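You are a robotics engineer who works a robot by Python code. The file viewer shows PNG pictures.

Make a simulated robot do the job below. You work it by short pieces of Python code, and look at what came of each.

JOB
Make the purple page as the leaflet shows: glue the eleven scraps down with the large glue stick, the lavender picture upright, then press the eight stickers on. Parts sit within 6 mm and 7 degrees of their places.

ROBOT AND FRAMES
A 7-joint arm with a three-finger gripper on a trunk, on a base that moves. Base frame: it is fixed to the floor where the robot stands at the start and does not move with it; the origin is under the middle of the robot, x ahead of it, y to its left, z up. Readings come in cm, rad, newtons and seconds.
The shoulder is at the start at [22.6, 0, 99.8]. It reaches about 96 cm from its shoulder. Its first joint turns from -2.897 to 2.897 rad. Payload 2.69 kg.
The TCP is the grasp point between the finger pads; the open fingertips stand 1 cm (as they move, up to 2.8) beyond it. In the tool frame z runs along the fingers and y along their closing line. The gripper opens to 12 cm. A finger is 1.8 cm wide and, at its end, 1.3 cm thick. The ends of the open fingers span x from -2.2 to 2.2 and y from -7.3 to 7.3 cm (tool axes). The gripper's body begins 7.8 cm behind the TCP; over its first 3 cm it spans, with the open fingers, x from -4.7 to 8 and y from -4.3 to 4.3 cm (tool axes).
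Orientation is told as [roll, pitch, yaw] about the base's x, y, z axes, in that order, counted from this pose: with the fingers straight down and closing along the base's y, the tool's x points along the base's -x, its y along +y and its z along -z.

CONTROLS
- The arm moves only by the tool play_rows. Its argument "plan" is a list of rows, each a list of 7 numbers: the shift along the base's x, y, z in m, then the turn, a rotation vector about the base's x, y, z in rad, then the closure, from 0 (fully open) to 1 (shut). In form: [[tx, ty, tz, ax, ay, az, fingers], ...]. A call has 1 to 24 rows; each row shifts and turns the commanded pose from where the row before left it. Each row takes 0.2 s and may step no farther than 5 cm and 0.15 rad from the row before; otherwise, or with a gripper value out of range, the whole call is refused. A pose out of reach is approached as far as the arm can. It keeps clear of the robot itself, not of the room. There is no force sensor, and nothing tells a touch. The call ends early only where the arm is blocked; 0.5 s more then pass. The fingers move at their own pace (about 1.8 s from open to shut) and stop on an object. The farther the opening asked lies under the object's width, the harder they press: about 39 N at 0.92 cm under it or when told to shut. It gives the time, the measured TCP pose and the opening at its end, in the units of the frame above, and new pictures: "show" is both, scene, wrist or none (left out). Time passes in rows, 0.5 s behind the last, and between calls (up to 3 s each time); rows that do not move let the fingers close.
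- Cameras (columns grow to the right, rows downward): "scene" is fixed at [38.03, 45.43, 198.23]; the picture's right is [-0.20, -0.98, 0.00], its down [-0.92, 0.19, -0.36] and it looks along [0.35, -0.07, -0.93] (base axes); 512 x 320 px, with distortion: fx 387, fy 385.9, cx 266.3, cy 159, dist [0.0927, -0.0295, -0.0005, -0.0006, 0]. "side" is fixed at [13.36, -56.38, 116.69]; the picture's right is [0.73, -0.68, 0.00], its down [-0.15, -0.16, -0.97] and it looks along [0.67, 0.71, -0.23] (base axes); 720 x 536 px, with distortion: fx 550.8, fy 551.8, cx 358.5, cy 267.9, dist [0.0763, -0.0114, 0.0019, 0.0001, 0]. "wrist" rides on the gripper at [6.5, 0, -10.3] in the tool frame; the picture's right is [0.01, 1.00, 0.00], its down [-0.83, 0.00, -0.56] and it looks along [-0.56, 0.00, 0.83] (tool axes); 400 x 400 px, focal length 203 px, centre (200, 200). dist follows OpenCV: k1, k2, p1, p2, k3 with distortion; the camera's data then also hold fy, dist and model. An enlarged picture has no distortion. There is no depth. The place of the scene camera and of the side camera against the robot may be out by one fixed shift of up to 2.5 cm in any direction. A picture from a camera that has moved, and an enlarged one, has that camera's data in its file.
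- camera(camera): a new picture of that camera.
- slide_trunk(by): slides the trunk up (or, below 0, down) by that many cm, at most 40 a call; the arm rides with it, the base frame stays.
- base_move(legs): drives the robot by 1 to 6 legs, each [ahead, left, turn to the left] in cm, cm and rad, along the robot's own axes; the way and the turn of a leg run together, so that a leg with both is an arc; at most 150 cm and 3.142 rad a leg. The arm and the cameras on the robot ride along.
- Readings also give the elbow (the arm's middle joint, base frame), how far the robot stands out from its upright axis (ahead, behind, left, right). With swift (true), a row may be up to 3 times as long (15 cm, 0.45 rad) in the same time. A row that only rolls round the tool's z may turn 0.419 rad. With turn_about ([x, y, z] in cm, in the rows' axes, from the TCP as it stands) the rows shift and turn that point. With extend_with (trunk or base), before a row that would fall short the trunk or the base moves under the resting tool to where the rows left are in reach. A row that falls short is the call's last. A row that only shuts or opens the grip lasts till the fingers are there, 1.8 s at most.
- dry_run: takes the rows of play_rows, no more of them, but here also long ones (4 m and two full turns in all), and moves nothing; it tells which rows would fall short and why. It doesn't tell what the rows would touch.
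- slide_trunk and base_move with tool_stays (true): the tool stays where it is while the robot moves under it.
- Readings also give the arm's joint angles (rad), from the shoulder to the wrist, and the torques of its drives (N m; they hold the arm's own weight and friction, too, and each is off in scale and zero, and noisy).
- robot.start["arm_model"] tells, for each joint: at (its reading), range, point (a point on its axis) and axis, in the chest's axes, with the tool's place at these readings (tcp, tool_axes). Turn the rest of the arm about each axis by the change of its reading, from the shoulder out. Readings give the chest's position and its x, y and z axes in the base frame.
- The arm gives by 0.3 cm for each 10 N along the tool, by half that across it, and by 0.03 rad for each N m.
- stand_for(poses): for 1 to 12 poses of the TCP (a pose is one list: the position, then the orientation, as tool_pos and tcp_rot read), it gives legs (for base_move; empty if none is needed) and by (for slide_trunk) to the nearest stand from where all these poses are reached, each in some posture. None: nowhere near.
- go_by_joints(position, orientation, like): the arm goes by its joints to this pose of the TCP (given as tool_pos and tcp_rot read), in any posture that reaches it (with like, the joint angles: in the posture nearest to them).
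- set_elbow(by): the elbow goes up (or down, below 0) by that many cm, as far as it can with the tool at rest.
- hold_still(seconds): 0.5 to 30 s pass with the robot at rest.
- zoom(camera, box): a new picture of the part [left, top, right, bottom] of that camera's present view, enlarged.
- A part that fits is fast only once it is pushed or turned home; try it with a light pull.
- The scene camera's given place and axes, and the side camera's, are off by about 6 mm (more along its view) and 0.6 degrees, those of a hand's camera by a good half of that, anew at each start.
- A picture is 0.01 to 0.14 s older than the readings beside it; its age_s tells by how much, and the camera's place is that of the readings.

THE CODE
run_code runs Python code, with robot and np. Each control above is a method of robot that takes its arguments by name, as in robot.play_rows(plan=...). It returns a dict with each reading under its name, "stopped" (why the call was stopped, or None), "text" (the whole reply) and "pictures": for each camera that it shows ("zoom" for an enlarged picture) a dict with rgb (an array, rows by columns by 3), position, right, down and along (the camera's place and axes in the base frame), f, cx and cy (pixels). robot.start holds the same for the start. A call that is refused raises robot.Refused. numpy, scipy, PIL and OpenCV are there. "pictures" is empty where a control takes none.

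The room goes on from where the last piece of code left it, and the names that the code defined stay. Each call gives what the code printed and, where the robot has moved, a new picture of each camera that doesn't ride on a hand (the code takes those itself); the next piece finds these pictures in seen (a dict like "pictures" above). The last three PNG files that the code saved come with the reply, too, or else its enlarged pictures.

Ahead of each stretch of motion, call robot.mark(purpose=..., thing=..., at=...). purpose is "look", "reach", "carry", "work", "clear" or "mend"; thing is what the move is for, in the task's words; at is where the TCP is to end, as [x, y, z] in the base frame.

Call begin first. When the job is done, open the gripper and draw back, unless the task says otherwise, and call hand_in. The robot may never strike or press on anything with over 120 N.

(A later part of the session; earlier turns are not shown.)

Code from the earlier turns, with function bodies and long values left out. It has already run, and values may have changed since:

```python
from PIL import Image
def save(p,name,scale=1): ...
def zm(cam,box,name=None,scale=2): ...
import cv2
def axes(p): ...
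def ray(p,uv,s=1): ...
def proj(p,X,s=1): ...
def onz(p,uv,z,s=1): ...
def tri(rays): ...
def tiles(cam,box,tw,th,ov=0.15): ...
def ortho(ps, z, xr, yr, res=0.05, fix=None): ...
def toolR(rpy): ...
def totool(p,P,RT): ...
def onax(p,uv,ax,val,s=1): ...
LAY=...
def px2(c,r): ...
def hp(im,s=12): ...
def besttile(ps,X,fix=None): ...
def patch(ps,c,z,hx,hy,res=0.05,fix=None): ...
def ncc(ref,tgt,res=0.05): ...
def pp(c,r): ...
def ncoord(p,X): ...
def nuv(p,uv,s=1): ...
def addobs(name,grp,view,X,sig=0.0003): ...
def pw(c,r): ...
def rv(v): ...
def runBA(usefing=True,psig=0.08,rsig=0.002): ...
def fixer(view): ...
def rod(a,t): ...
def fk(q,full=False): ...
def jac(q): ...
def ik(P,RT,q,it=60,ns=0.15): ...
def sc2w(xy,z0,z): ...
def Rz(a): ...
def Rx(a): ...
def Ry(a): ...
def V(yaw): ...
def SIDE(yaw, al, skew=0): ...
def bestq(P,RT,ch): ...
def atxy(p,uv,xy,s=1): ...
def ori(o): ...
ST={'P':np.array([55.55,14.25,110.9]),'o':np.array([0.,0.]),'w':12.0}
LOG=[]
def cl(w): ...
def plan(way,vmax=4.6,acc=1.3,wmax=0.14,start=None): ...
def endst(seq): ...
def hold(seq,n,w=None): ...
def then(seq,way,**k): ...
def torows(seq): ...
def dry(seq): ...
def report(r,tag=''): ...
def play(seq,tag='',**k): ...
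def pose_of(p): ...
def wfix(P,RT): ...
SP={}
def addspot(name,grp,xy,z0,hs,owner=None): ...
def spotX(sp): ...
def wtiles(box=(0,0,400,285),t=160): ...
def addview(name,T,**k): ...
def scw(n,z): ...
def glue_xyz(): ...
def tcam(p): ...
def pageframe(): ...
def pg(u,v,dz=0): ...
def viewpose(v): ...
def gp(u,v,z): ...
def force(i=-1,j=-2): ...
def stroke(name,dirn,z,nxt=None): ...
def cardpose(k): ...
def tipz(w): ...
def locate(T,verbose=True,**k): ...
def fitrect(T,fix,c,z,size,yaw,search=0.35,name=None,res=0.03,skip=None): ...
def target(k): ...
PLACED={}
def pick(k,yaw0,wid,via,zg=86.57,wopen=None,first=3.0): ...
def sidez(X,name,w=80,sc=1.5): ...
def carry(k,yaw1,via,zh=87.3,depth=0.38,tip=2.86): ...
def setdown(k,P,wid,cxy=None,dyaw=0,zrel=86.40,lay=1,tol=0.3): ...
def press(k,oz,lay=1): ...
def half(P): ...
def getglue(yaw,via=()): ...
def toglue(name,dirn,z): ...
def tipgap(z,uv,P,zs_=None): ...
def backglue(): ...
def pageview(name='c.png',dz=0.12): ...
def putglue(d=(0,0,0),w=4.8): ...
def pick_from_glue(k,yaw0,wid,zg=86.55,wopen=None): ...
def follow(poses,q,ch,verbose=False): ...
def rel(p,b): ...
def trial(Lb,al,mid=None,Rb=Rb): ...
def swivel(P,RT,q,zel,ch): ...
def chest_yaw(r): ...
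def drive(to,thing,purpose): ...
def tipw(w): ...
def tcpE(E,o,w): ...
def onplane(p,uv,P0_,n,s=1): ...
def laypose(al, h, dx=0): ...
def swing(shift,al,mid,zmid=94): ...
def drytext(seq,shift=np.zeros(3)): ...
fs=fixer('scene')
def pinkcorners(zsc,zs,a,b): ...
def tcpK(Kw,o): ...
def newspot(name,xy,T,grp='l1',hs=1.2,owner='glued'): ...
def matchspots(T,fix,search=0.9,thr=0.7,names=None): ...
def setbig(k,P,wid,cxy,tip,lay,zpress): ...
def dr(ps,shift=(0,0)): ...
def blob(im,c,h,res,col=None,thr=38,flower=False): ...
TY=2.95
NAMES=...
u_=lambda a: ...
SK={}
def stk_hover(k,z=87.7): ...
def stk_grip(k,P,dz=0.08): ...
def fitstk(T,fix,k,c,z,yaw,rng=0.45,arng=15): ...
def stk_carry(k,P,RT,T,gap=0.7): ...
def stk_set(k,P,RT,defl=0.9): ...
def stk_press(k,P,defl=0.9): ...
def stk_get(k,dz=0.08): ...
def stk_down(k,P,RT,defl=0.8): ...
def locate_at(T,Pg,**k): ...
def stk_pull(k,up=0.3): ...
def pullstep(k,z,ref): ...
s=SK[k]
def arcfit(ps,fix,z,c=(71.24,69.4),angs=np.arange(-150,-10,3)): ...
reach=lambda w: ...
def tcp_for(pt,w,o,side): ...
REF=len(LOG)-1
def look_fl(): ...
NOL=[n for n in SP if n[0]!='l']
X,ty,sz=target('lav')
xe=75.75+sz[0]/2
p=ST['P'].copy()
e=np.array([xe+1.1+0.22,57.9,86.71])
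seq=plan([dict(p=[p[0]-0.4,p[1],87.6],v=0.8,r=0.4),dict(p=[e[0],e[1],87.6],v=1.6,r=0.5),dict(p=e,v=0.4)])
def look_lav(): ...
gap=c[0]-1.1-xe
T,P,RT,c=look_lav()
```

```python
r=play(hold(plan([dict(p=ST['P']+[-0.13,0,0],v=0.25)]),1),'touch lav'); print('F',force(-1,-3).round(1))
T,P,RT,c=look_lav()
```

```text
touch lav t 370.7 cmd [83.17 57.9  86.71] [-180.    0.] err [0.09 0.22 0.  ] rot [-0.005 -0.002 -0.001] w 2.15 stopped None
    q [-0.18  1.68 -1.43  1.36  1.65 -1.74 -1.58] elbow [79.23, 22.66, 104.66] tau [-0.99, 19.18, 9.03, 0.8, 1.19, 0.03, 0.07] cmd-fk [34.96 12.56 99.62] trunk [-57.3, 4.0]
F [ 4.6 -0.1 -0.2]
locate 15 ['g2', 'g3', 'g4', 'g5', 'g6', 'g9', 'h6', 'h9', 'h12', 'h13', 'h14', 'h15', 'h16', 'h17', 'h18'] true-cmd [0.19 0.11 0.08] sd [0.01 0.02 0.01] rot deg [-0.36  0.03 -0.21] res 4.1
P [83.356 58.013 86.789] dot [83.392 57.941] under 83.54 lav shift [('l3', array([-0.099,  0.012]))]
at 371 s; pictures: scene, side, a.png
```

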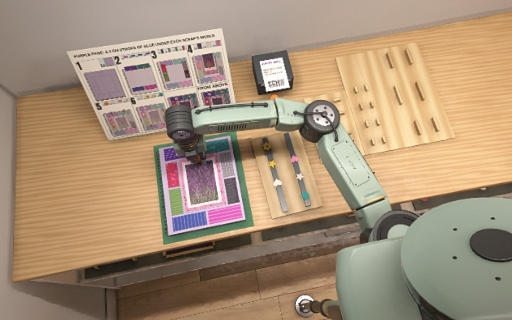

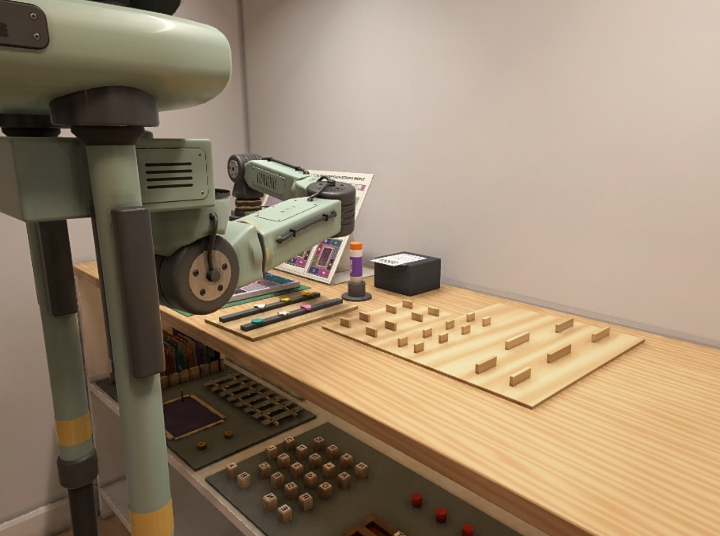

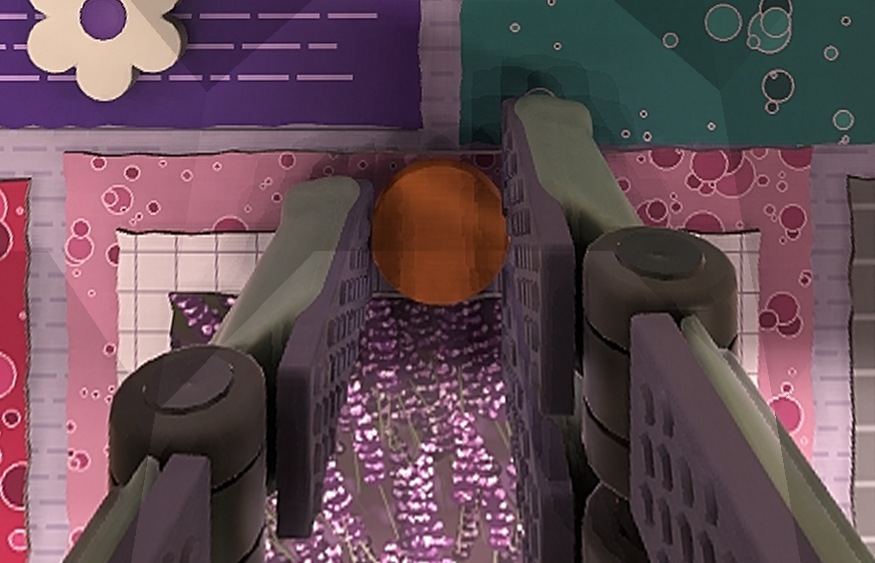

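```python
k='orange'; X=target('green')[0]; p=ST['P'].copy(); e=np.array([71.21,66.40,87.2])
robot.mark(purpose='mend',thing='press the orange dot sticker on again',at=[71.21,66.40,84.4])
seq=plan([dict(p=p+[0.35,0,0.9],v=0.7,r=0.4,w=1.2),dict(p=[p[0]-1,p[1]+0.5,90],r=2.5),dict(p=[e[0]+0.7,e[1]-0.5,90],r=2.5),dict(p=e,v=1.2)]); r=play(seq,'orange over'); REF=len(LOG)-1
T=wtiles(); P,RT=locate(T); E=P+RT@s['loc']; c,yw,v,q_=fitstk(T,wfix(P,RT),k,E[:2],E[2],0); print(P.round(2),E.round(2),c.round(2))
z0=ST['P'][2]+83.83-E[2]; g=ST['P'][:2]+(X[:2]-c)*0.8+[0,-0.05]; s['z0']=z0
seq=plan([dict(p=[*g,z0+0.15],v=0.5),dict(p=[*g,z0-2.25],v=0.45)]); seq=hold(seq,24-len(seq)); r=play(seq,'orange press6'); print('F',force().round(1))
r=robot.hold_still(seconds=0.5)
T=wtiles(); P,RT=locate_at(T,[g[0],g[1],86.62]); c,yw,v,q_=fitstk(T,wfix(P,RT),'orange',P[:2],83.83,0); print(P.round(2),c.round(3),'tips',P[2]-3.05,'z0',z0); s['lies']=(c,0)
Image.fromarray(ortho(T,83.83,(68,74.5),(63,70),0.0125,wfix(P,RT))).save('a.png')
```

```text
orange over t 372.8 cmd [71.21 66.4  87.2 ] [-180.    0.] err [0.06 0.24 0.14] rot [-0.005  0.007 -0.003] w 2.15 stopped None
    q [-0.44  1.7  -1.44  1.34  1.68 -1.73 -1.35] elbow [75.24, 31.24, 104.71] tau [0.79, 19.48, 9.44, -0.42, 0.0, 0.1, 0.16] cmd-fk [35.21 12.66 99.69] trunk [-57.3, 4.0]
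locate 10 ['g6', 'h0', 'h5', 'h8', 'h9', 'h10', 'l0', 'l1', 'l2', 'l3'] true-cmd [0.1  0.04 0.07] sd [0.02 0.01 0.03] rot deg [-0.05  0.62 -0.02] res 4.1
[71.31 66.44 87.27] [71.32 66.42 84.43] [71.3 66.4]
orange press6 t 377.6 cmd [71.15 66.38 84.35] [-180.    0.] err [-0.08  0.09  2.2 ] rot [ 0.013 -0.006 -0.008] w 2.15 stopped None
    q [-0.44  1.71 -1.46  1.36  1.68 -1.7  -1.34] elbow [75.88, 31.28, 104.81] tau [-0.75, 0.26, -5.13, 2.5, 1.32, 0.1, 0.0] cmd-fk [35.13 12.51 97.35] trunk [-57.3, 4.0]
F [ 4.9  1.1 40.1]
locate 9 ['g6', 'h0', 'h5', 'h8', 'h9', 'h10', 'l0', 'l1', 'l3'] true-cmd [-0.05  0.    0.06] sd [0.02 0.01 0.03] rot deg [ 0.39  0.18 -0.37] res 4.4
[71.13 66.47 86.59] [71.168 66.474] tips 83.53939564786586 z0 86.60277565678882
at 378 s; pictures: scene, side, a.png
```

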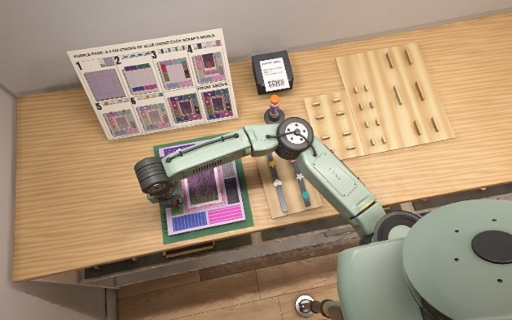

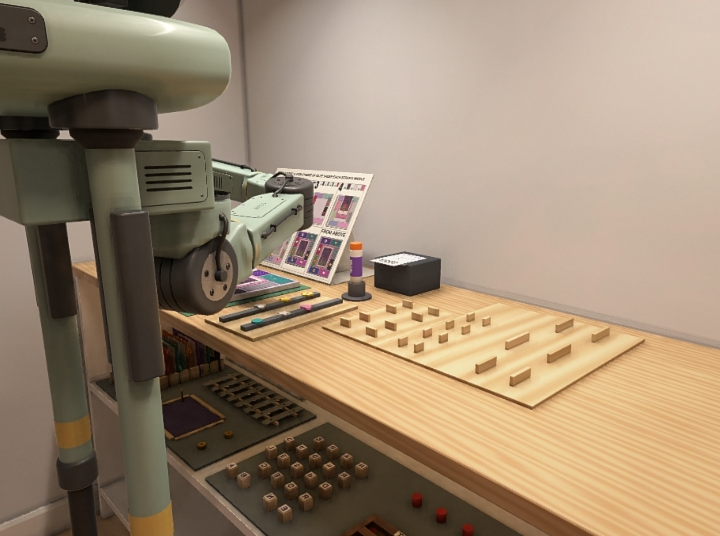

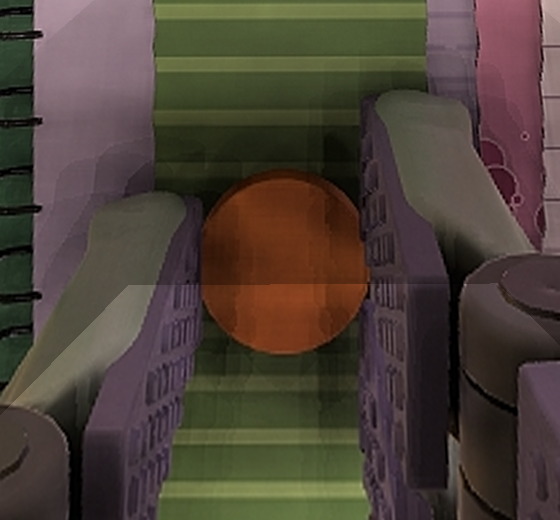

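```python
T,P,RT=pullstep('orange',86.58,REF)
T,P,RT=pullstep('orange',86.68,REF)
if abs(force(-1,REF-len(LOG))[2])<2.0: T,P,RT=pullstep('orange',86.78,REF)
Image.fromarray(ortho(T,83.83,(68,74.5),(63,70),0.0125,wfix(P,RT))).save('a.png')
```

```text
orange pull t 379.5 cmd [71.15 66.38 86.58] [-180.    0.] err [-0.    0.17  0.24] rot [-0.     0.005  0.005] w 2.15 stopped None
    q [-0.44  1.71 -1.45  1.35  1.68 -1.71 -1.35] elbow [75.36, 30.88, 104.8] tau [1.02, 19.83, 8.89, -1.04, 0.07, 0.04, -0.02] cmd-fk [35.26 12.63 99.21] trunk [-57.3, 4.0]
F [-0.1  0.3 -0.1]
locate 9 ['g6', 'h0', 'h5', 'h8', 'h9', 'h10', 'l0', 'l1', 'l3'] true-cmd [-0.05 -0.    0.05] sd [0.02 0.01 0.03] rot deg [-0.01  0.45  0.18] res 3.1
true [71.16 66.5  86.71] cmd [71.15 66.38 86.58] sticker if flat [71.121 66.462]
orange pull t 380.2 cmd [71.15 66.38 86.68] [-180.    0.] err [-0.1   0.23  0.16] rot [-0.     0.005  0.005] w 2.15 stopped None
    q [-0.44  1.71 -1.45  1.35  1.68 -1.71 -1.35] elbow [75.32, 31.13, 104.86] tau [0.96, 19.76, 8.86, -1.17, 0.13, -0.08, 0.01] cmd-fk [35.26 12.63 99.31] trunk [-57.3, 4.0]
F [-0.   0.8 -0.1]
locate 9 ['g6', 'h0', 'h5', 'h8', 'h9', 'h10', 'l0', 'l1', 'l3'] true-cmd [-0.05 -0.    0.05] sd [0.02 0.01 0.03] rot deg [-0.03  0.46  0.16] res 3.1
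true [71.16 66.5  86.79] cmd [71.15 66.38 86.68] sticker if flat [71.087 66.459]
orange pull t 380.7 cmd [71.15 66.38 86.78] [-180.    0.] err [-0.05  0.25  0.03] rot [-0.     0.005  0.005] w 2.15 stopped None
    q [-0.44  1.71 -1.45  1.35  1.68 -1.72 -1.35] elbow [75.32, 31.13, 104.86] tau [1.27, 20.24, 8.92, -1.01, 0.15, -0.12, 0.03] cmd-fk [35.26 12.64 99.29] trunk [-57.3, 4.0]
F [-0.   1.1 -0.8]
locate 9 ['g6', 'h0', 'h5', 'h8', 'h9', 'h10', 'l0', 'l1', 'l3'] true-cmd [-0.04  0.01  0.1 ] sd [0.02 0.02 0.03] rot deg [-0.03  0.45  0.17] res 3.4
true [71.15 66.5  86.86] cmd [71.15 66.38 86.78] sticker if flat [71.039 66.484]
at 381 s; pictures: scene, side, a.png
```

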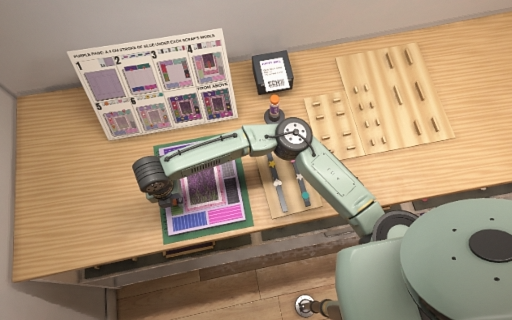

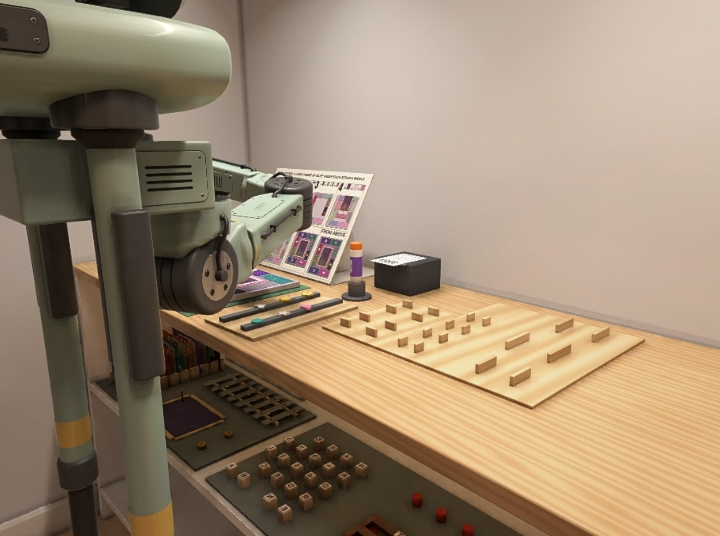

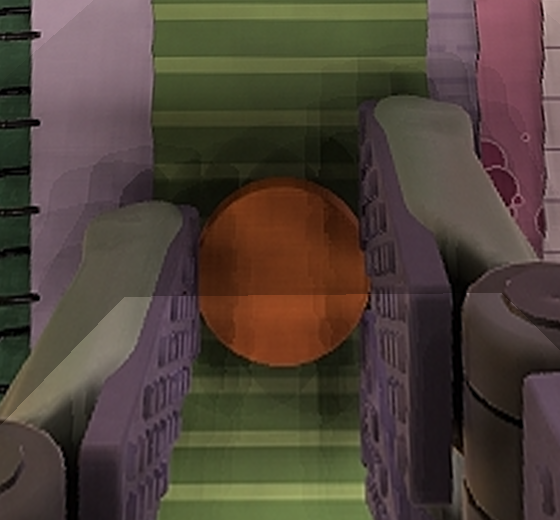

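```python
p=ST['P'].copy(); g=np.array([71.17,66.35])
robot.mark(purpose='mend',thing='press the orange dot sticker on again',at=[*map(float,g),86.25])
seq=plan([dict(p=[*g,90.5],v=1.5)]); seq=then(seq,[dict(p=[*g,87.2],v=1.3),dict(p=[*g,86.8],v=0.3)]); r=play(seq,'orange over'); REF=len(LOG)-1
def probe(tag,d,n=0):
    r=play([(ST['P']+np.array(d,float),ST['o'].copy(),ST['w'])]*(1+n),tag); F=force(-1,REF-len(LOG))
    T=wtiles(); P,RT=locate_at(T,[ST['P'][0],ST['P'][1]+0.05,86.68],thr=0.7); tip=P+RT@s['loc']
    print('  >>',tag,'cmd',ST['P'].round(2),'F',F.round(1),'dot',tip.round(3)); return F,tip
import io,contextlib
def quiet(f,*a,**k):
    b=io.StringIO()
    with contextlib.redirect_stdout(b): r=f(*a,**k)
    print('\n'.join(l for l in b.getvalue().split('\n') if '>>' in l)); return r
quiet(probe,'touch',[0,0,-0.25]); quiet(probe,'press',[0,0,-0.28],4)
```

```text
orange over t 382.8 cmd [71.17 66.35 86.8 ] [-180.    0.] err [-0.02  0.23  0.03] rot [-0.     0.005  0.005] w 2.15 stopped None
    q [-0.44  1.7  -1.45  1.35  1.68 -1.72 -1.35] elbow [75.9, 31.31, 104.85] tau [1.63, 20.08, 9.13, -0.48, -0.05, 0.14, 0.14] cmd-fk [35.23 12.63 99.51] trunk [-57.3, 4.0]
  >> touch cmd [71.17 66.35 86.55] F [-0.   0.6  1.7] dot [71.196 66.446 83.832]
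  >> press cmd [71.17 66.35 86.27] F [ 0.2 -0.   7.2] dot [71.216 66.436 83.813]
at 385 s; pictures: scene, side, 1476_zoom.png, 1477_zoom.png, 1478_zoom.png
```

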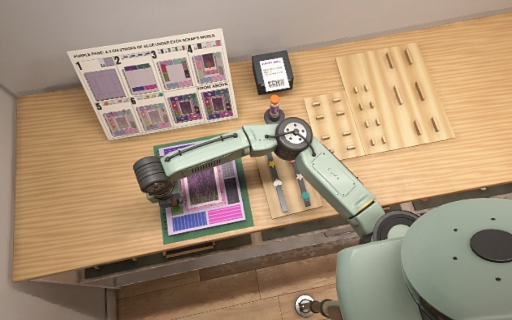

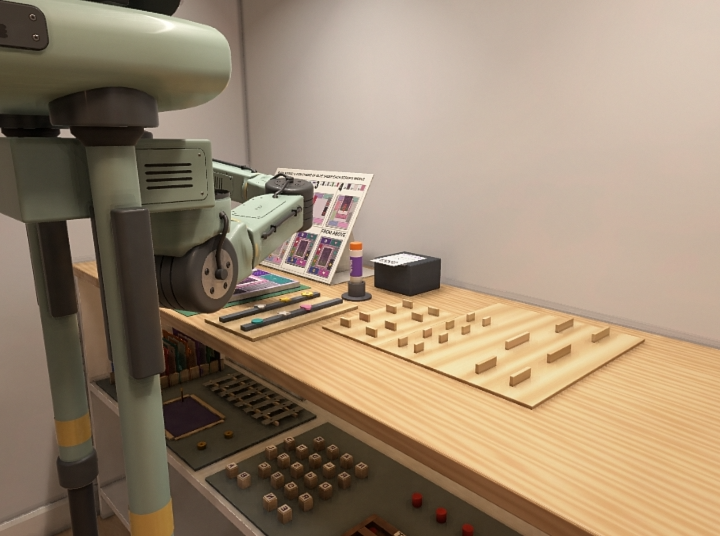

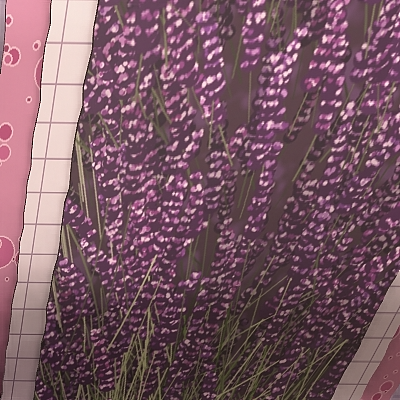

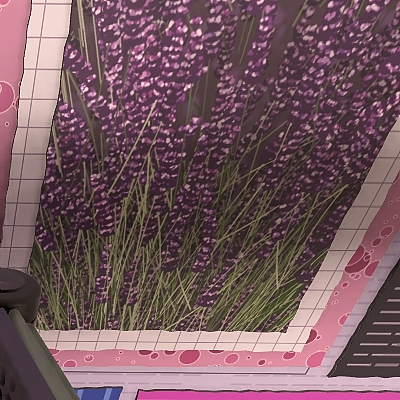

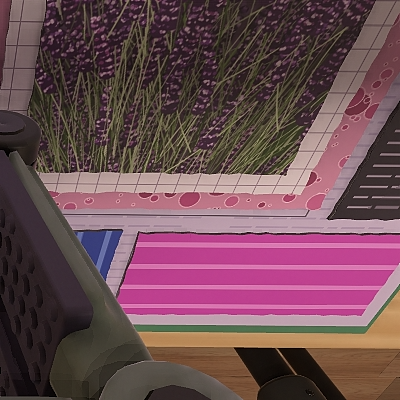

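```python
robot.mark(purpose='work',thing='try whether the orange dot sticker holds',at=[71.29,66.35,86.56])
quiet(probe,'ease',[0,0,0.15]); F,t0=quiet(probe,'ease',[0,0,0.14])
for i in range(5):
    F,t1=quiet(probe,'side',[0.035,0,0])
    if F[0]<-2 or t1[0]-t0[0]>0.08: break
Image.new('RGB',(8,8)).save('a.png')
```

```text
>> ease cmd [71.17 66.35 86.42] F [0.3 1.  3.3] dot [71.216 66.436 83.814]
  >> ease cmd [71.17 66.35 86.56] F [0.4 1.  0.1] dot [71.217 66.437 83.824]
  >> side cmd [71.2  66.35 86.56] F [0.4 0.2 1.2] dot [71.221 66.427 83.837]
  >> side cmd [71.24 66.35 86.56] F [ 0.3 -1.3  2.8] dot [71.226 66.453 83.832]
  >> side cmd [71.27 66.35 86.56] F [-1.  -0.1  2.7] dot [71.234 66.488 83.835]
  >> side cmd [71.31 66.35 86.56] F [-0.1  0.4  0.2] dot [71.238 66.488 83.837]
  >> side cmd [71.34 66.35 86.56] F [0.1 0.4 0.6] dot [71.275 66.465 83.835]
at 387 s; pictures: scene, side, a.png
```

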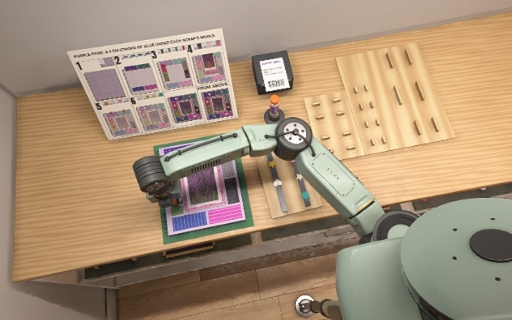

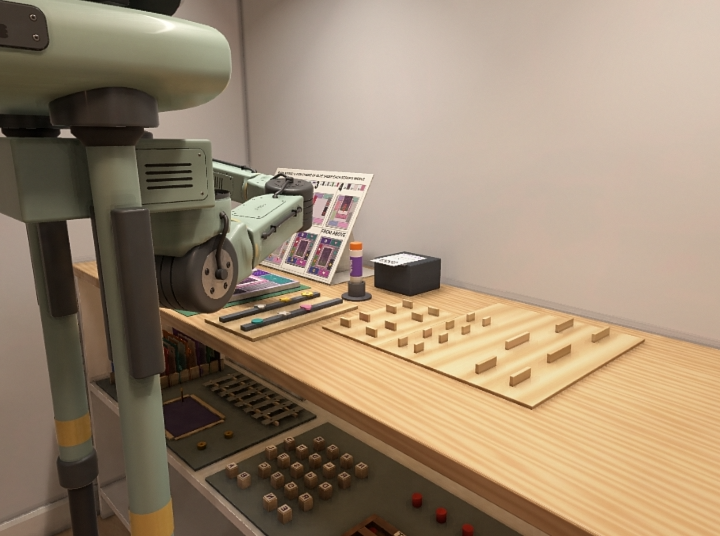

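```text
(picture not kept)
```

```python
z1=zm('scene',[190,80,254,126]); im=z1['rgb']; print(im.shape); Image.fromarray(cv2.resize(im,None,fx=2.5,fy=2.5,interpolation=cv2.INTER_CUBIC)).save('a.png')
z2=zm('scene',[104,94,168,134]); save(z2,'b.png',2.5)
```

```text
(320, 512, 3)
at 387 s; pictures: a.png, b.png
```

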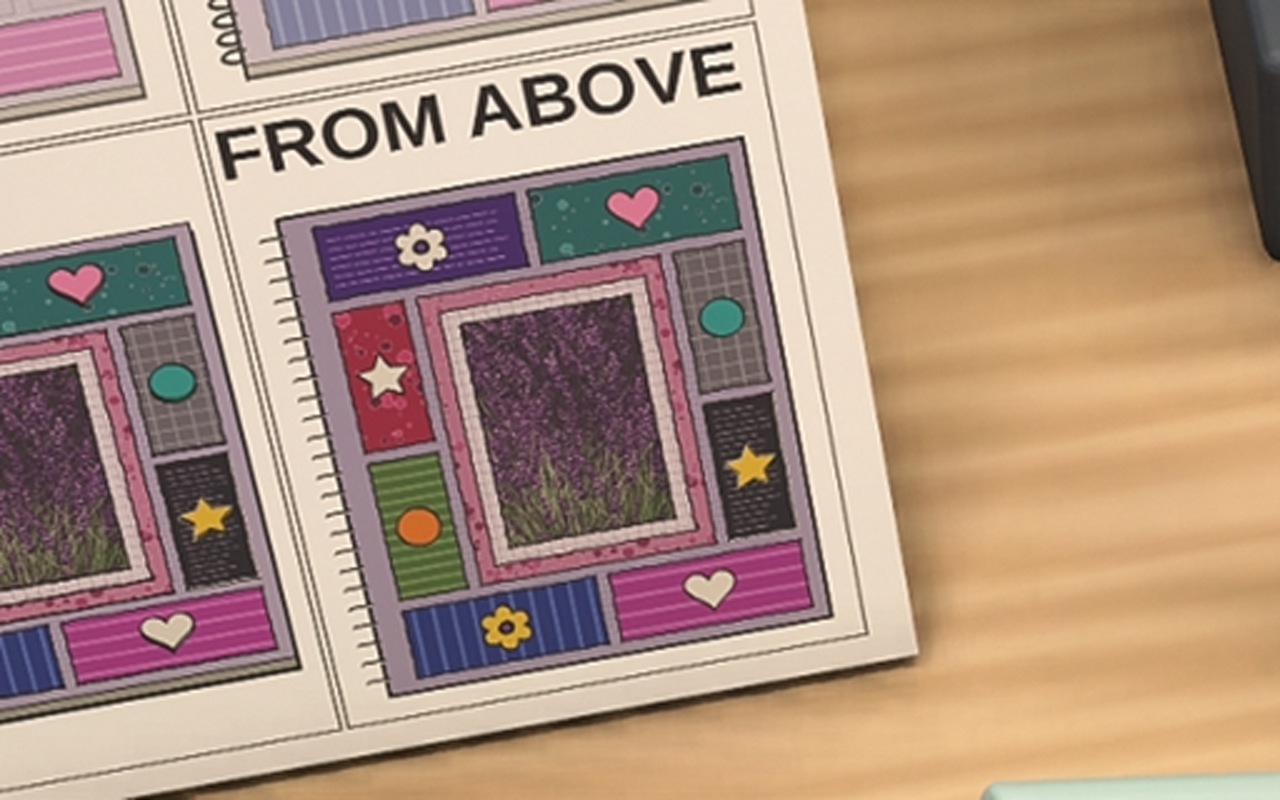

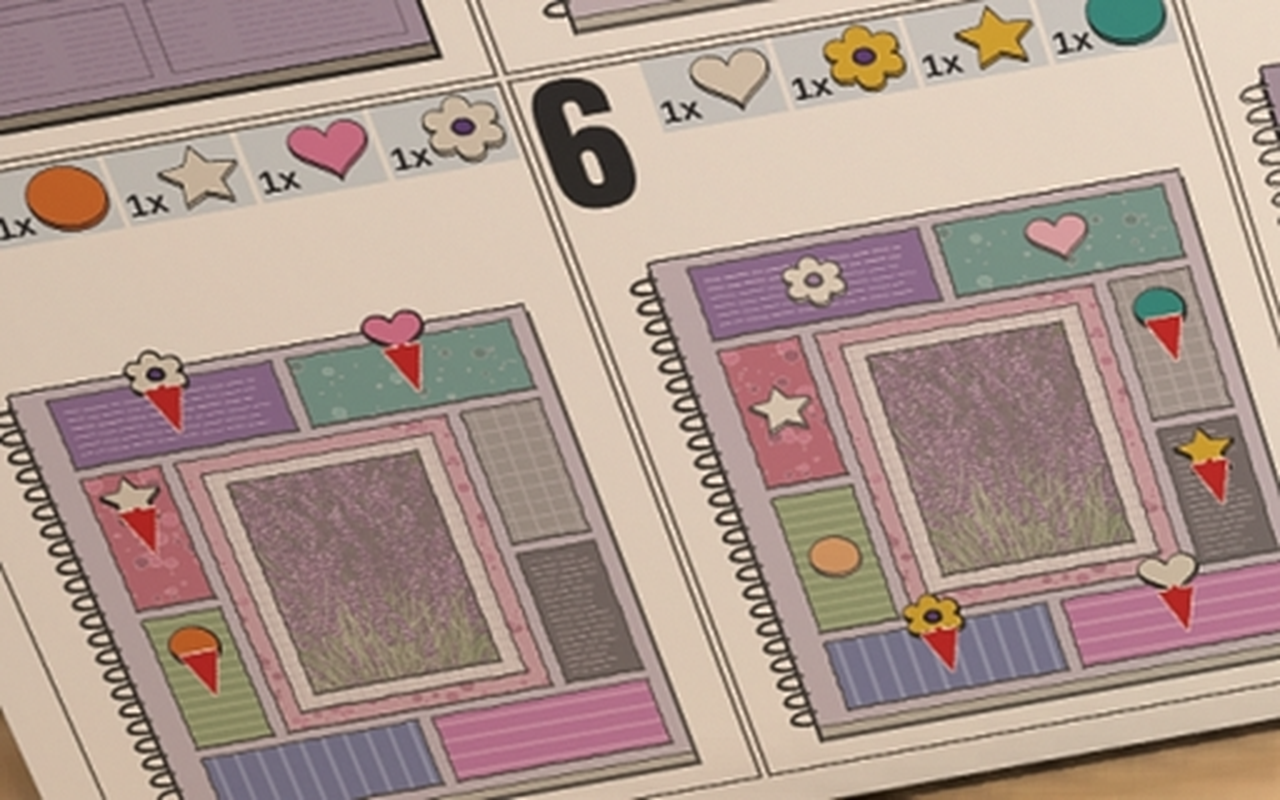

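```python
big=cv2.resize(z1['rgb'],None,fx=2.5,fy=2.5,interpolation=cv2.INTER_CUBIC)
src=np.float32([[277,218],[743,137],[831,615],[391,694]]); S_=32; dst=np.float32([[0,0],[23*S_,0],[23*S_,28*S_],[0,28*S_]])+20
Hh=cv2.getPerspectiveTransform(src,dst); R_=cv2.warpPerspective(big,Hh,(23*S_+40,28*S_+40),flags=cv2.INTER_CUBIC)
for k,(u,v,w,h) in LAY.items(): cv2.drawMarker(R_,(int(20+u*S_),int(20+v*S_)),(0,255,0),cv2.MARKER_CROSS,14,1)
print(LAY,pageframe()); Image.fromarray(R_).save('a.png')
```

```text
{'purple': (6.5, 2.8, 10, 4.2), 'teal': (17.1, 2.8, 10, 4.2), 'blue': (6.5, 25.2, 10, 4.2), 'magenta': (17.1, 25.2, 10, 4.2), 'red': (3.3, 9.6, 3.6, 8.2), 'green': (3.3, 18.4, 3.6, 8.2), 'grey': (20.3, 9.6, 3.6, 8.2), 'black': (20.3, 18.4, 3.6, 8.2), 'pink': (11.8, 14, 12.2, 17), 'white': (11.8, 13.8, 10.4, 15), 'lav': (11.8, 13.83, 8.5, 13.2)} (array([75.633, 58.238, 83.297]), np.float64(0.02467940164839731))
at 387 s; pictures: a.png
```

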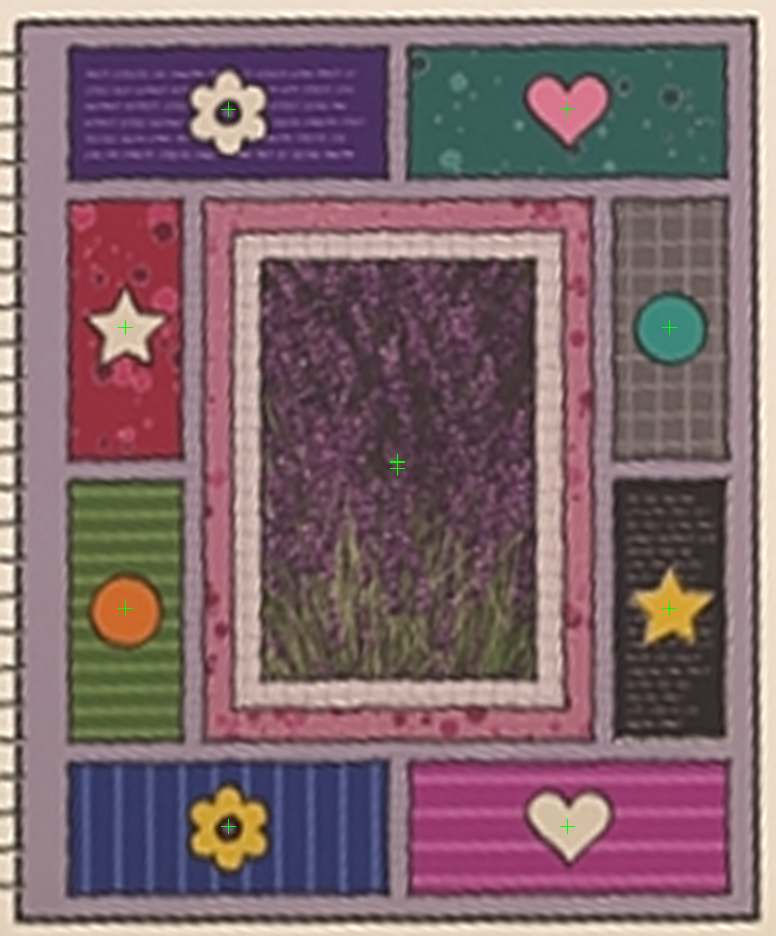

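```python
def let_go(k,dz=-0.1):
    s=SK[k]; X,ty,_=target(s['scrap']); p=ST['P']+[0,0,dz]
    robot.mark(purpose='clear',thing=NAMES[k],at=[float(p[0]),float(p[1]),87.45])
    seq=plan([dict(p=p,v=0.4)]) if dz else []; seq=hold(seq,2,s['wid']+0.65); seq=then(seq,[dict(p=[p[0],p[1],87.45],v=0.6)]); r=play(seq,k+' free')
    T=wtiles(); P,RT=locate(T); c,yw,v,q_=fitstk(T,wfix(P,RT),k,X[:2],83.83,ty,rng=0.6); print('lies',c.round(2),'off',(c-X[:2]).round(2),round(yw-ty,1),round(q_,3)); Image.fromarray(v).save('b.png'); s['lies']=(c,yw)
    return T,P,RT
def top_press(k,P,defl=0.8,n=4):
    s=SK[k]; c,yw=s['lies']; off=P-ST['P']; ctr=c+(-0.2*u_(yw+180)*-1 if 'heart' in k else 0)
    p=np.r_[ctr-off[:2],83.83+2.95-defl-0.1]
    robot.mark(purpose='work',thing='press the '+NAMES[k]+' on',at=p.tolist())
    seq=hold([],1,0.7); seq=then(seq,[dict(p=[p[0],p[1],87.05],v=0.5),dict(p=p,v=0.45)]); seq=hold(seq,n); r=play(seq,k+' press'); print('F',force().round(1)); PLACED[k]=r['time_s']
T,P,RT=let_go('orange')
assert np.linalg.norm(SK['orange']['lies'][0]-target('green')[0][:2])<0.22
top_press('orange',P)
```

```text
orange free t 388.8 cmd [71.34 66.35 87.45] [-180.    0.] err [-0.21  0.25 -0.02] rot [-0.     0.003  0.004] w 2.78 stopped None
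    q [-0.44  1.72 -1.45  1.35  1.69 -1.72 -1.35] elbow [75.72, 30.98, 105.21] tau [0.99, 20.39, 9.03, -1.3, 0.1, -0.03, 0.05] cmd-fk [35.39 12.68 99.68] trunk [-57.3, 4.0]
locate 11 ['g6', 'h0', 'h3', 'h4', 'h5', 'h8', 'h9', 'h10', 'l0', 'l2', 'l3'] true-cmd [-0.12  0.05  0.04] sd [0.02 0.01 0.02] rot deg [0.04 0.47 0.17] res 3.7
lies [71.22 66.23] off [-0.01 -0.21] 0.0 0.059
orange press t 391.2 cmd [71.33 66.18 85.88] [-180.    0.] err [-0.13  0.08  0.89] rot [0.003 0.001 0.002] w 0.76 stopped None
    q [-0.43  1.7  -1.45  1.36  1.68 -1.71 -1.35] elbow [76.11, 30.65, 104.61] tau [0.2, 13.61, 4.14, -0.47, -0.05, 1.01, 0.04] cmd-fk [35.32 12.65 98.88] trunk [-57.3, 4.0]
F [ 0.4 -4.3 15.1]
at 391 s; pictures: scene, side, b.png
```

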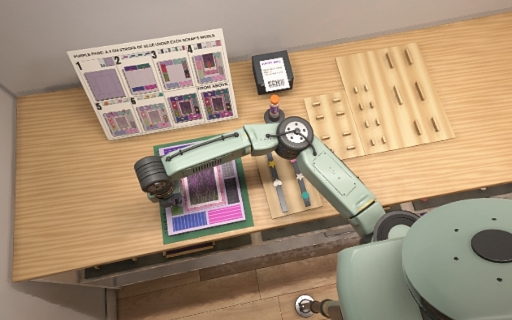

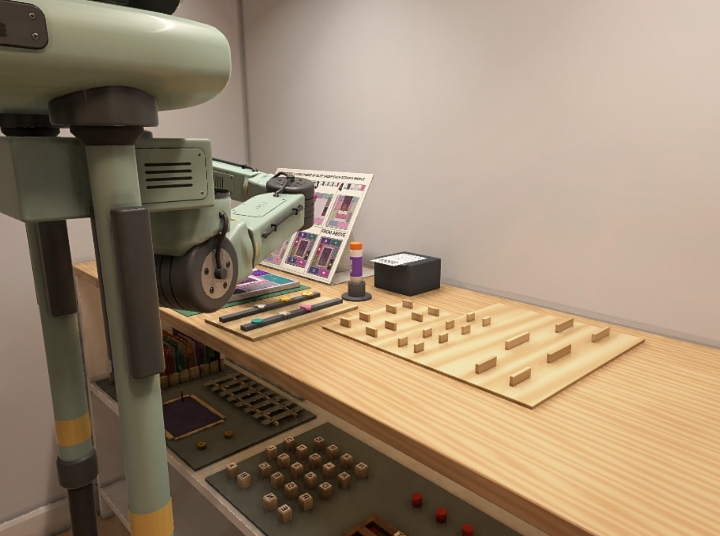

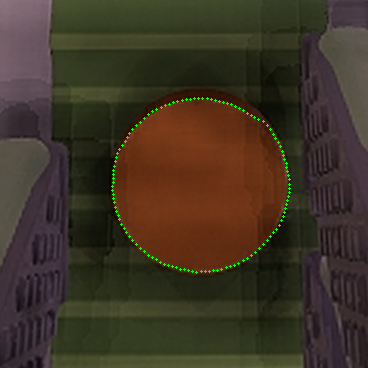

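```python
def lift_check(k,z=88.2):
    s=SK[k]; p=ST['P'].copy(); robot.mark(purpose='clear',thing=NAMES[k],at=[float(p[0]),float(p[1]),z])
    r=play(plan([dict(p=[p[0],p[1],z],v=1.0)]),k+' off'); T=wtiles(); P,RT=locate(T); c=s['lies'][0]
    f=fitstk(T,wfix(P,RT),k,c,83.83,s['lies'][1],rng=0.7,arng=6); print('after lift',f[0].round(2),round(f[1],1),round(f[3],3),'moved',(f[0]-c).round(2))
    Image.fromarray(ortho(T,83.83,(c[0]-3.2,c[0]+3.2),(c[1]-3.5,c[1]+3.5),0.0125,wfix(P,RT))).save('a.png'); return T,P,RT,f
T,P,RT,f=lift_check('orange')
```

```text
orange off t 392.2 cmd [71.33 66.18 88.2 ] [-180.    0.] err [-0.1   0.12  0.2 ] rot [-0.     0.001  0.006] w 0.76 stopped None
    q [-0.44  1.72 -1.43  1.34  1.69 -1.74 -1.35] elbow [75.71, 30.99, 105.57] tau [1.29, 19.51, 8.54, -0.67, 0.05, 0.04, 0.1] cmd-fk [35.33 12.62 99.59] trunk [-57.3, 4.0]
locate 11 ['g6', 'h0', 'h3', 'h5', 'h8', 'h9', 'h10', 'l0', 'l1', 'l2', 'l3'] true-cmd [-0.02  0.13  0.14] sd [0.02 0.01 0.03] rot deg [-0.01  0.53  0.14] res 3.1
after lift [71.23 66.21] 0.0 0.032 moved [ 0.02 -0.01]
at 392 s; pictures: scene, side, a.png
```

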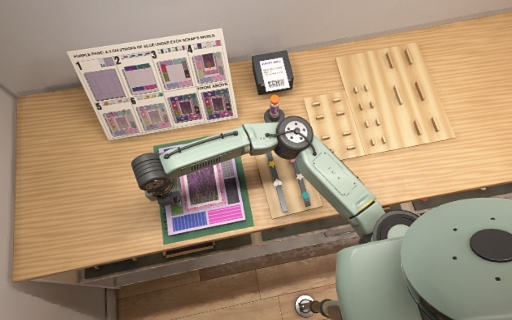

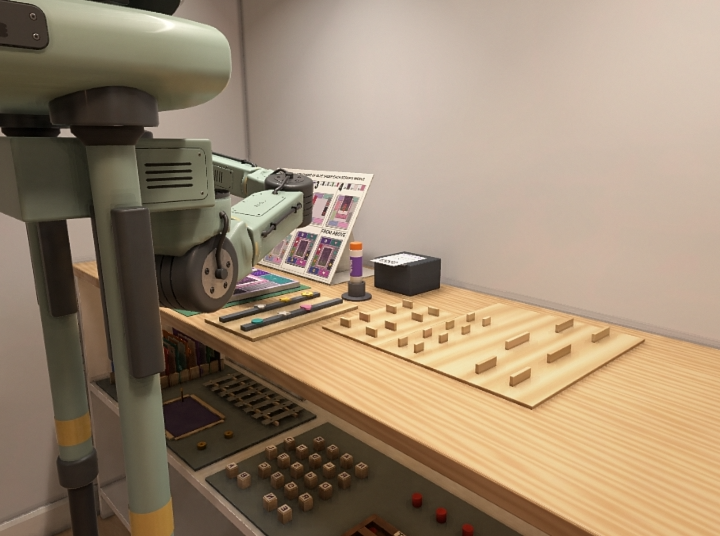

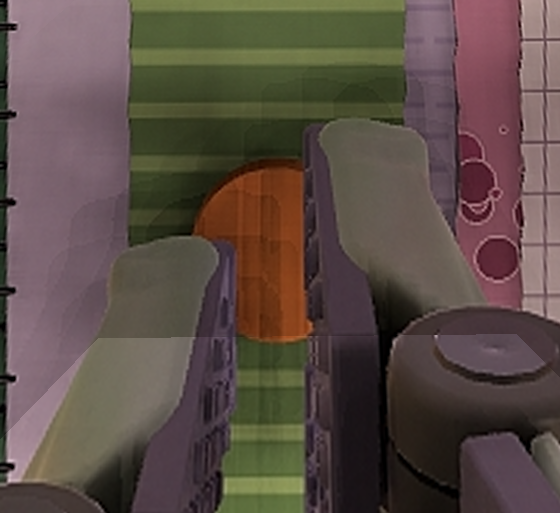

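```python
SK['pheart'].update(y1=-180+TY,y2=-360)
def stk_hover(k,z=87.7):
    s=SK[k]; g=s['g']; a=ST['P'].copy(); d=g-a[:2]; d/=np.linalg.norm(d)
    robot.mark(purpose='reach',thing=NAMES[k],at=[*map(float,g),86.5])
    way=([dict(p=[a[0],a[1],87.9],v=1.3,r=0.3)] if a[2]<87.3 else [])+[dict(p=[*(a[:2]+d*1.5),91],r=3,w=s['wid']+1.4),dict(p=[*(g-d*1.0),91],r=4,o=(s['y1'],0)),dict(p=[*g,z],v=2)]
    r=play(plan(way),k+' hover'); T=wtiles(); P,RT=locate(T); return T,P,RT
T,P,RT=stk_get('pheart',0.24)
sidez([77.4,28.4,84],'a.png',60)
TP7=tiles('scene',[150,128,260,245],85,53)
for k in ('wflower','orange'): print(k,fitstk(TP7,fs,k,target(SK[k]['scrap'])[0][:2],83.83,0)[:2])
```

```text
pheart hover t 394.9 cmd [77.1  28.35 87.7 ] [-177.    0.] err [-0.3   0.26  0.05] rot [0.003 0.006 0.001] w 4.07 stopped None
    q [ 0.68  1.69 -1.28  2.25  1.85 -1.72 -1.6 ] elbow [74.47, -6.91, 104.97] tau [0.81, 13.07, 7.94, -2.52, 0.09, -0.04, 0.06] cmd-fk [35.22 12.56 99.69] trunk [-57.3, 4.0]
locate 3 ['s_wstar', 's_pheart', 'h3'] true-cmd [-0.22  0.18  0.14] sd [0.05 0.03 0.07] rot deg [ 0.07  0.03 -0.02] res 0.7
seen [77.53 28.4 ] off [-0.02  0.02] 1.3 0.057
pheart grip t 396.6 cmd [77.31 28.19 86.43] [-177.    0.] err [-0.21  0.32  0.18] rot [ 0.001  0.006 -0.001] w 2.45 stopped None
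    q [ 0.68  1.67 -1.31  2.25  1.82 -1.71 -1.6 ] elbow [74.4, -7.2, 103.96] tau [1.34, 12.84, 7.81, -2.34, 0.03, 0.09, 0.07] cmd-fk [35.11 12.53 99.59] trunk [-57.3, 4.0]
F [-0.2 -0.4  1. ]
locate 1 ['s_wstar'] true-cmd [-0.13  0.17  0.12] sd [0.11 0.04 0.12] rot deg [ 0.01  0.01 -0.02] res 0.3
gripped [77.55 28.33] 1.9 tips z 83.6
wflower (array([86.741, 63.272]), np.float64(0.0))
orange (array([71.191, 66.211]), np.float64(7.740070590572096e-07))
at 397 s; pictures: scene, side, b.png, a.png
```

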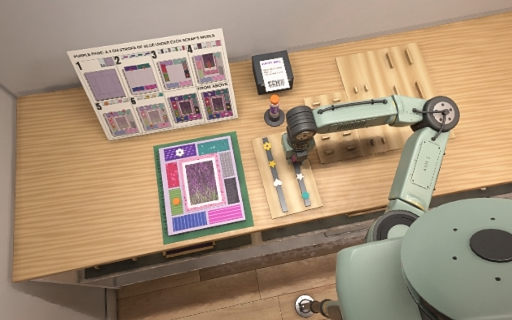

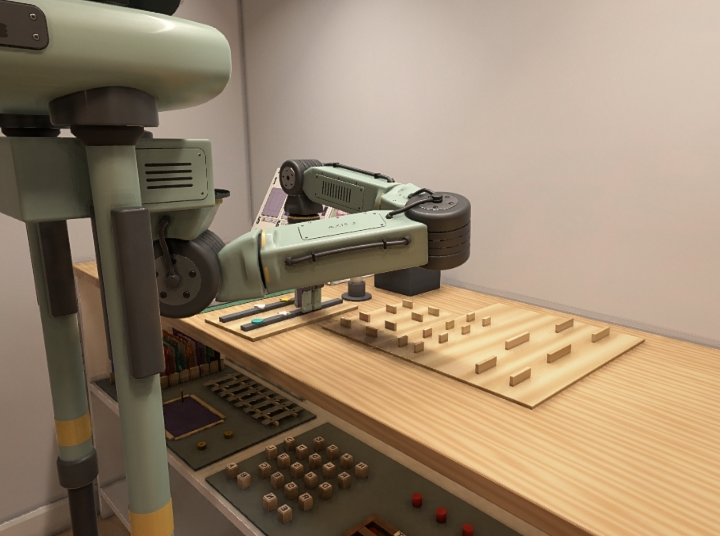

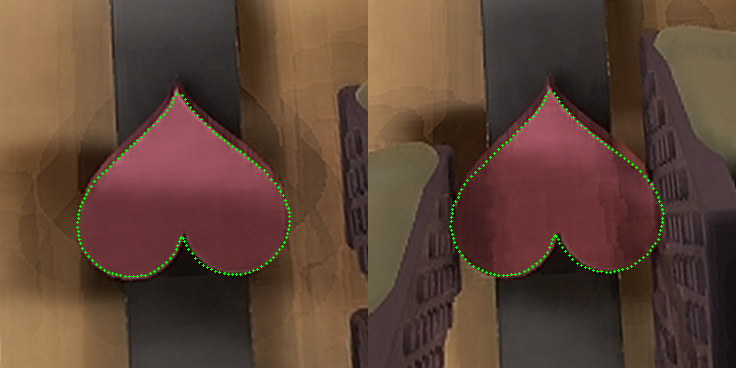

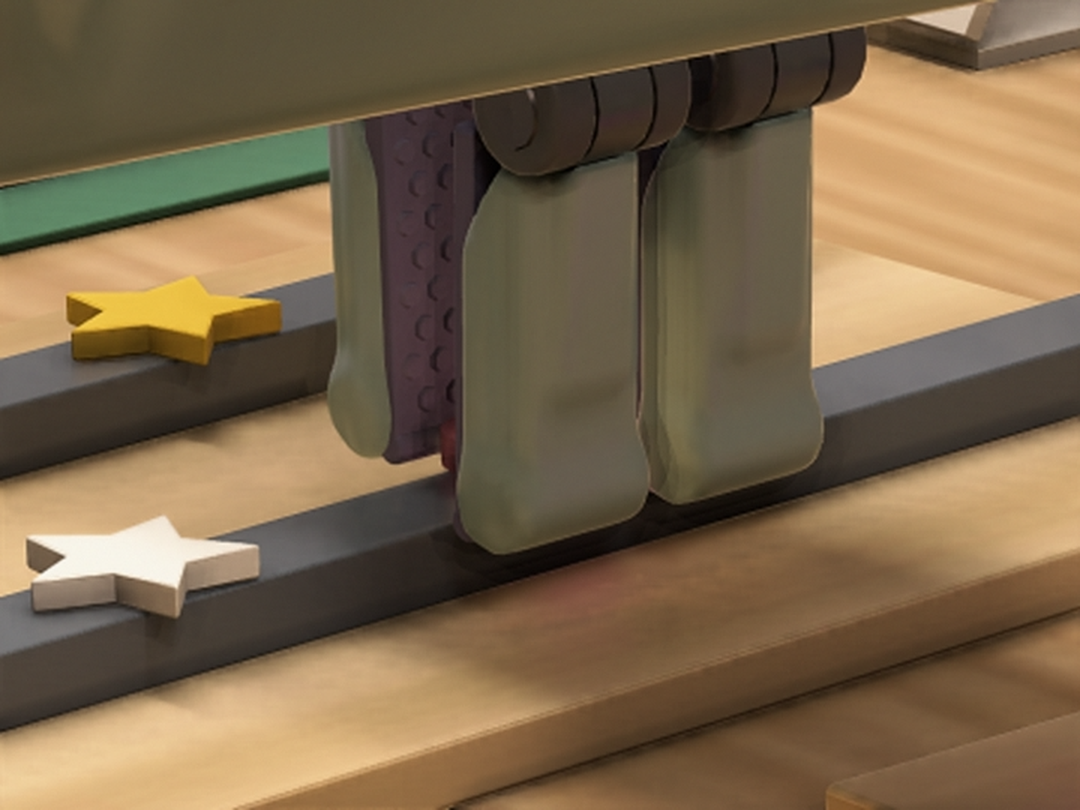

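```python
T,P,RT=stk_carry('pheart',P,RT,T); REF=len(LOG)-1; s=SK['pheart']
T,P,RT=stk_down('pheart',P,RT,0.7); print('z0',s['z0'])
```

```text
held [77.55 28.33] 1.9 0.054
in tool [0.37 0.05 2.78]
pheart over t 402.1 cmd [86.34 50.46 90.08] [-353.1    0. ] err [-0.02  0.12  0.11] rot [ 0.005 -0.004  0.001] w 2.45 stopped None
    q [ 0.03  1.91 -1.58  1.5   1.91 -1.58  1.33] elbow [78.7, 15.24, 111.59] tau [1.03, 17.78, 8.85, -2.54, 0.14, 0.01, 0.02] cmd-fk [35.17 12.55 99.72] trunk [-57.3, 4.0]
pheart over t 403.0 cmd [87.21 52.6  87.23] [-358.9    0. ] err [-0.18  0.1  -0.03] rot [ 0.005 -0.001  0.001] w 2.45 stopped None
    q [-0.03  1.87 -1.62  1.44  1.87 -1.56  1.42] elbow [78.97, 17.26, 110.07] tau [1.65, 19.45, 9.11, -2.28, -0.03, 0.16, 0.12] cmd-fk [35.29 12.61 99.72] trunk [-57.3, 4.0]
locate 8 ['g3', 'h12', 'h13', 'h15', 'h16', 'h17', 'l4', 'l5'] true-cmd [-0.26 -0.02 -0.06] sd [0.02 0.01 0.02] rot deg [0.24 0.02 0.02] res 3.0
expected [86.57 52.64 84.39] -180.0 seen [86.58 52.63] -179.4 0.052 target [86.84 52.64 83.3 ]
Traceback (most recent call last):
  File "code151", line 2, in <module>
    T,P,RT=stk_down('pheart',P,RT,0.7); print('z0',s['z0'])
           ~~~~~~~~^^^^^^^^^^^^^^^^^^^
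  File "code104", line 4, in stk_down
    assert np.linalg.norm(X[:2]-c)<0.5 and (abs(yw-ty)<6 or 'dot' in k or k=='orange'),'look first'
           ^^^^^^^^^^^^^^^^^^^^^^^^^^^^^^^^^^^^^^^^^^^^^^^^^^^^^^^^^^^^^^^^^^^^^^^^^^^
AssertionError: look first
at 403 s; pictures: scene, side, a.png
```

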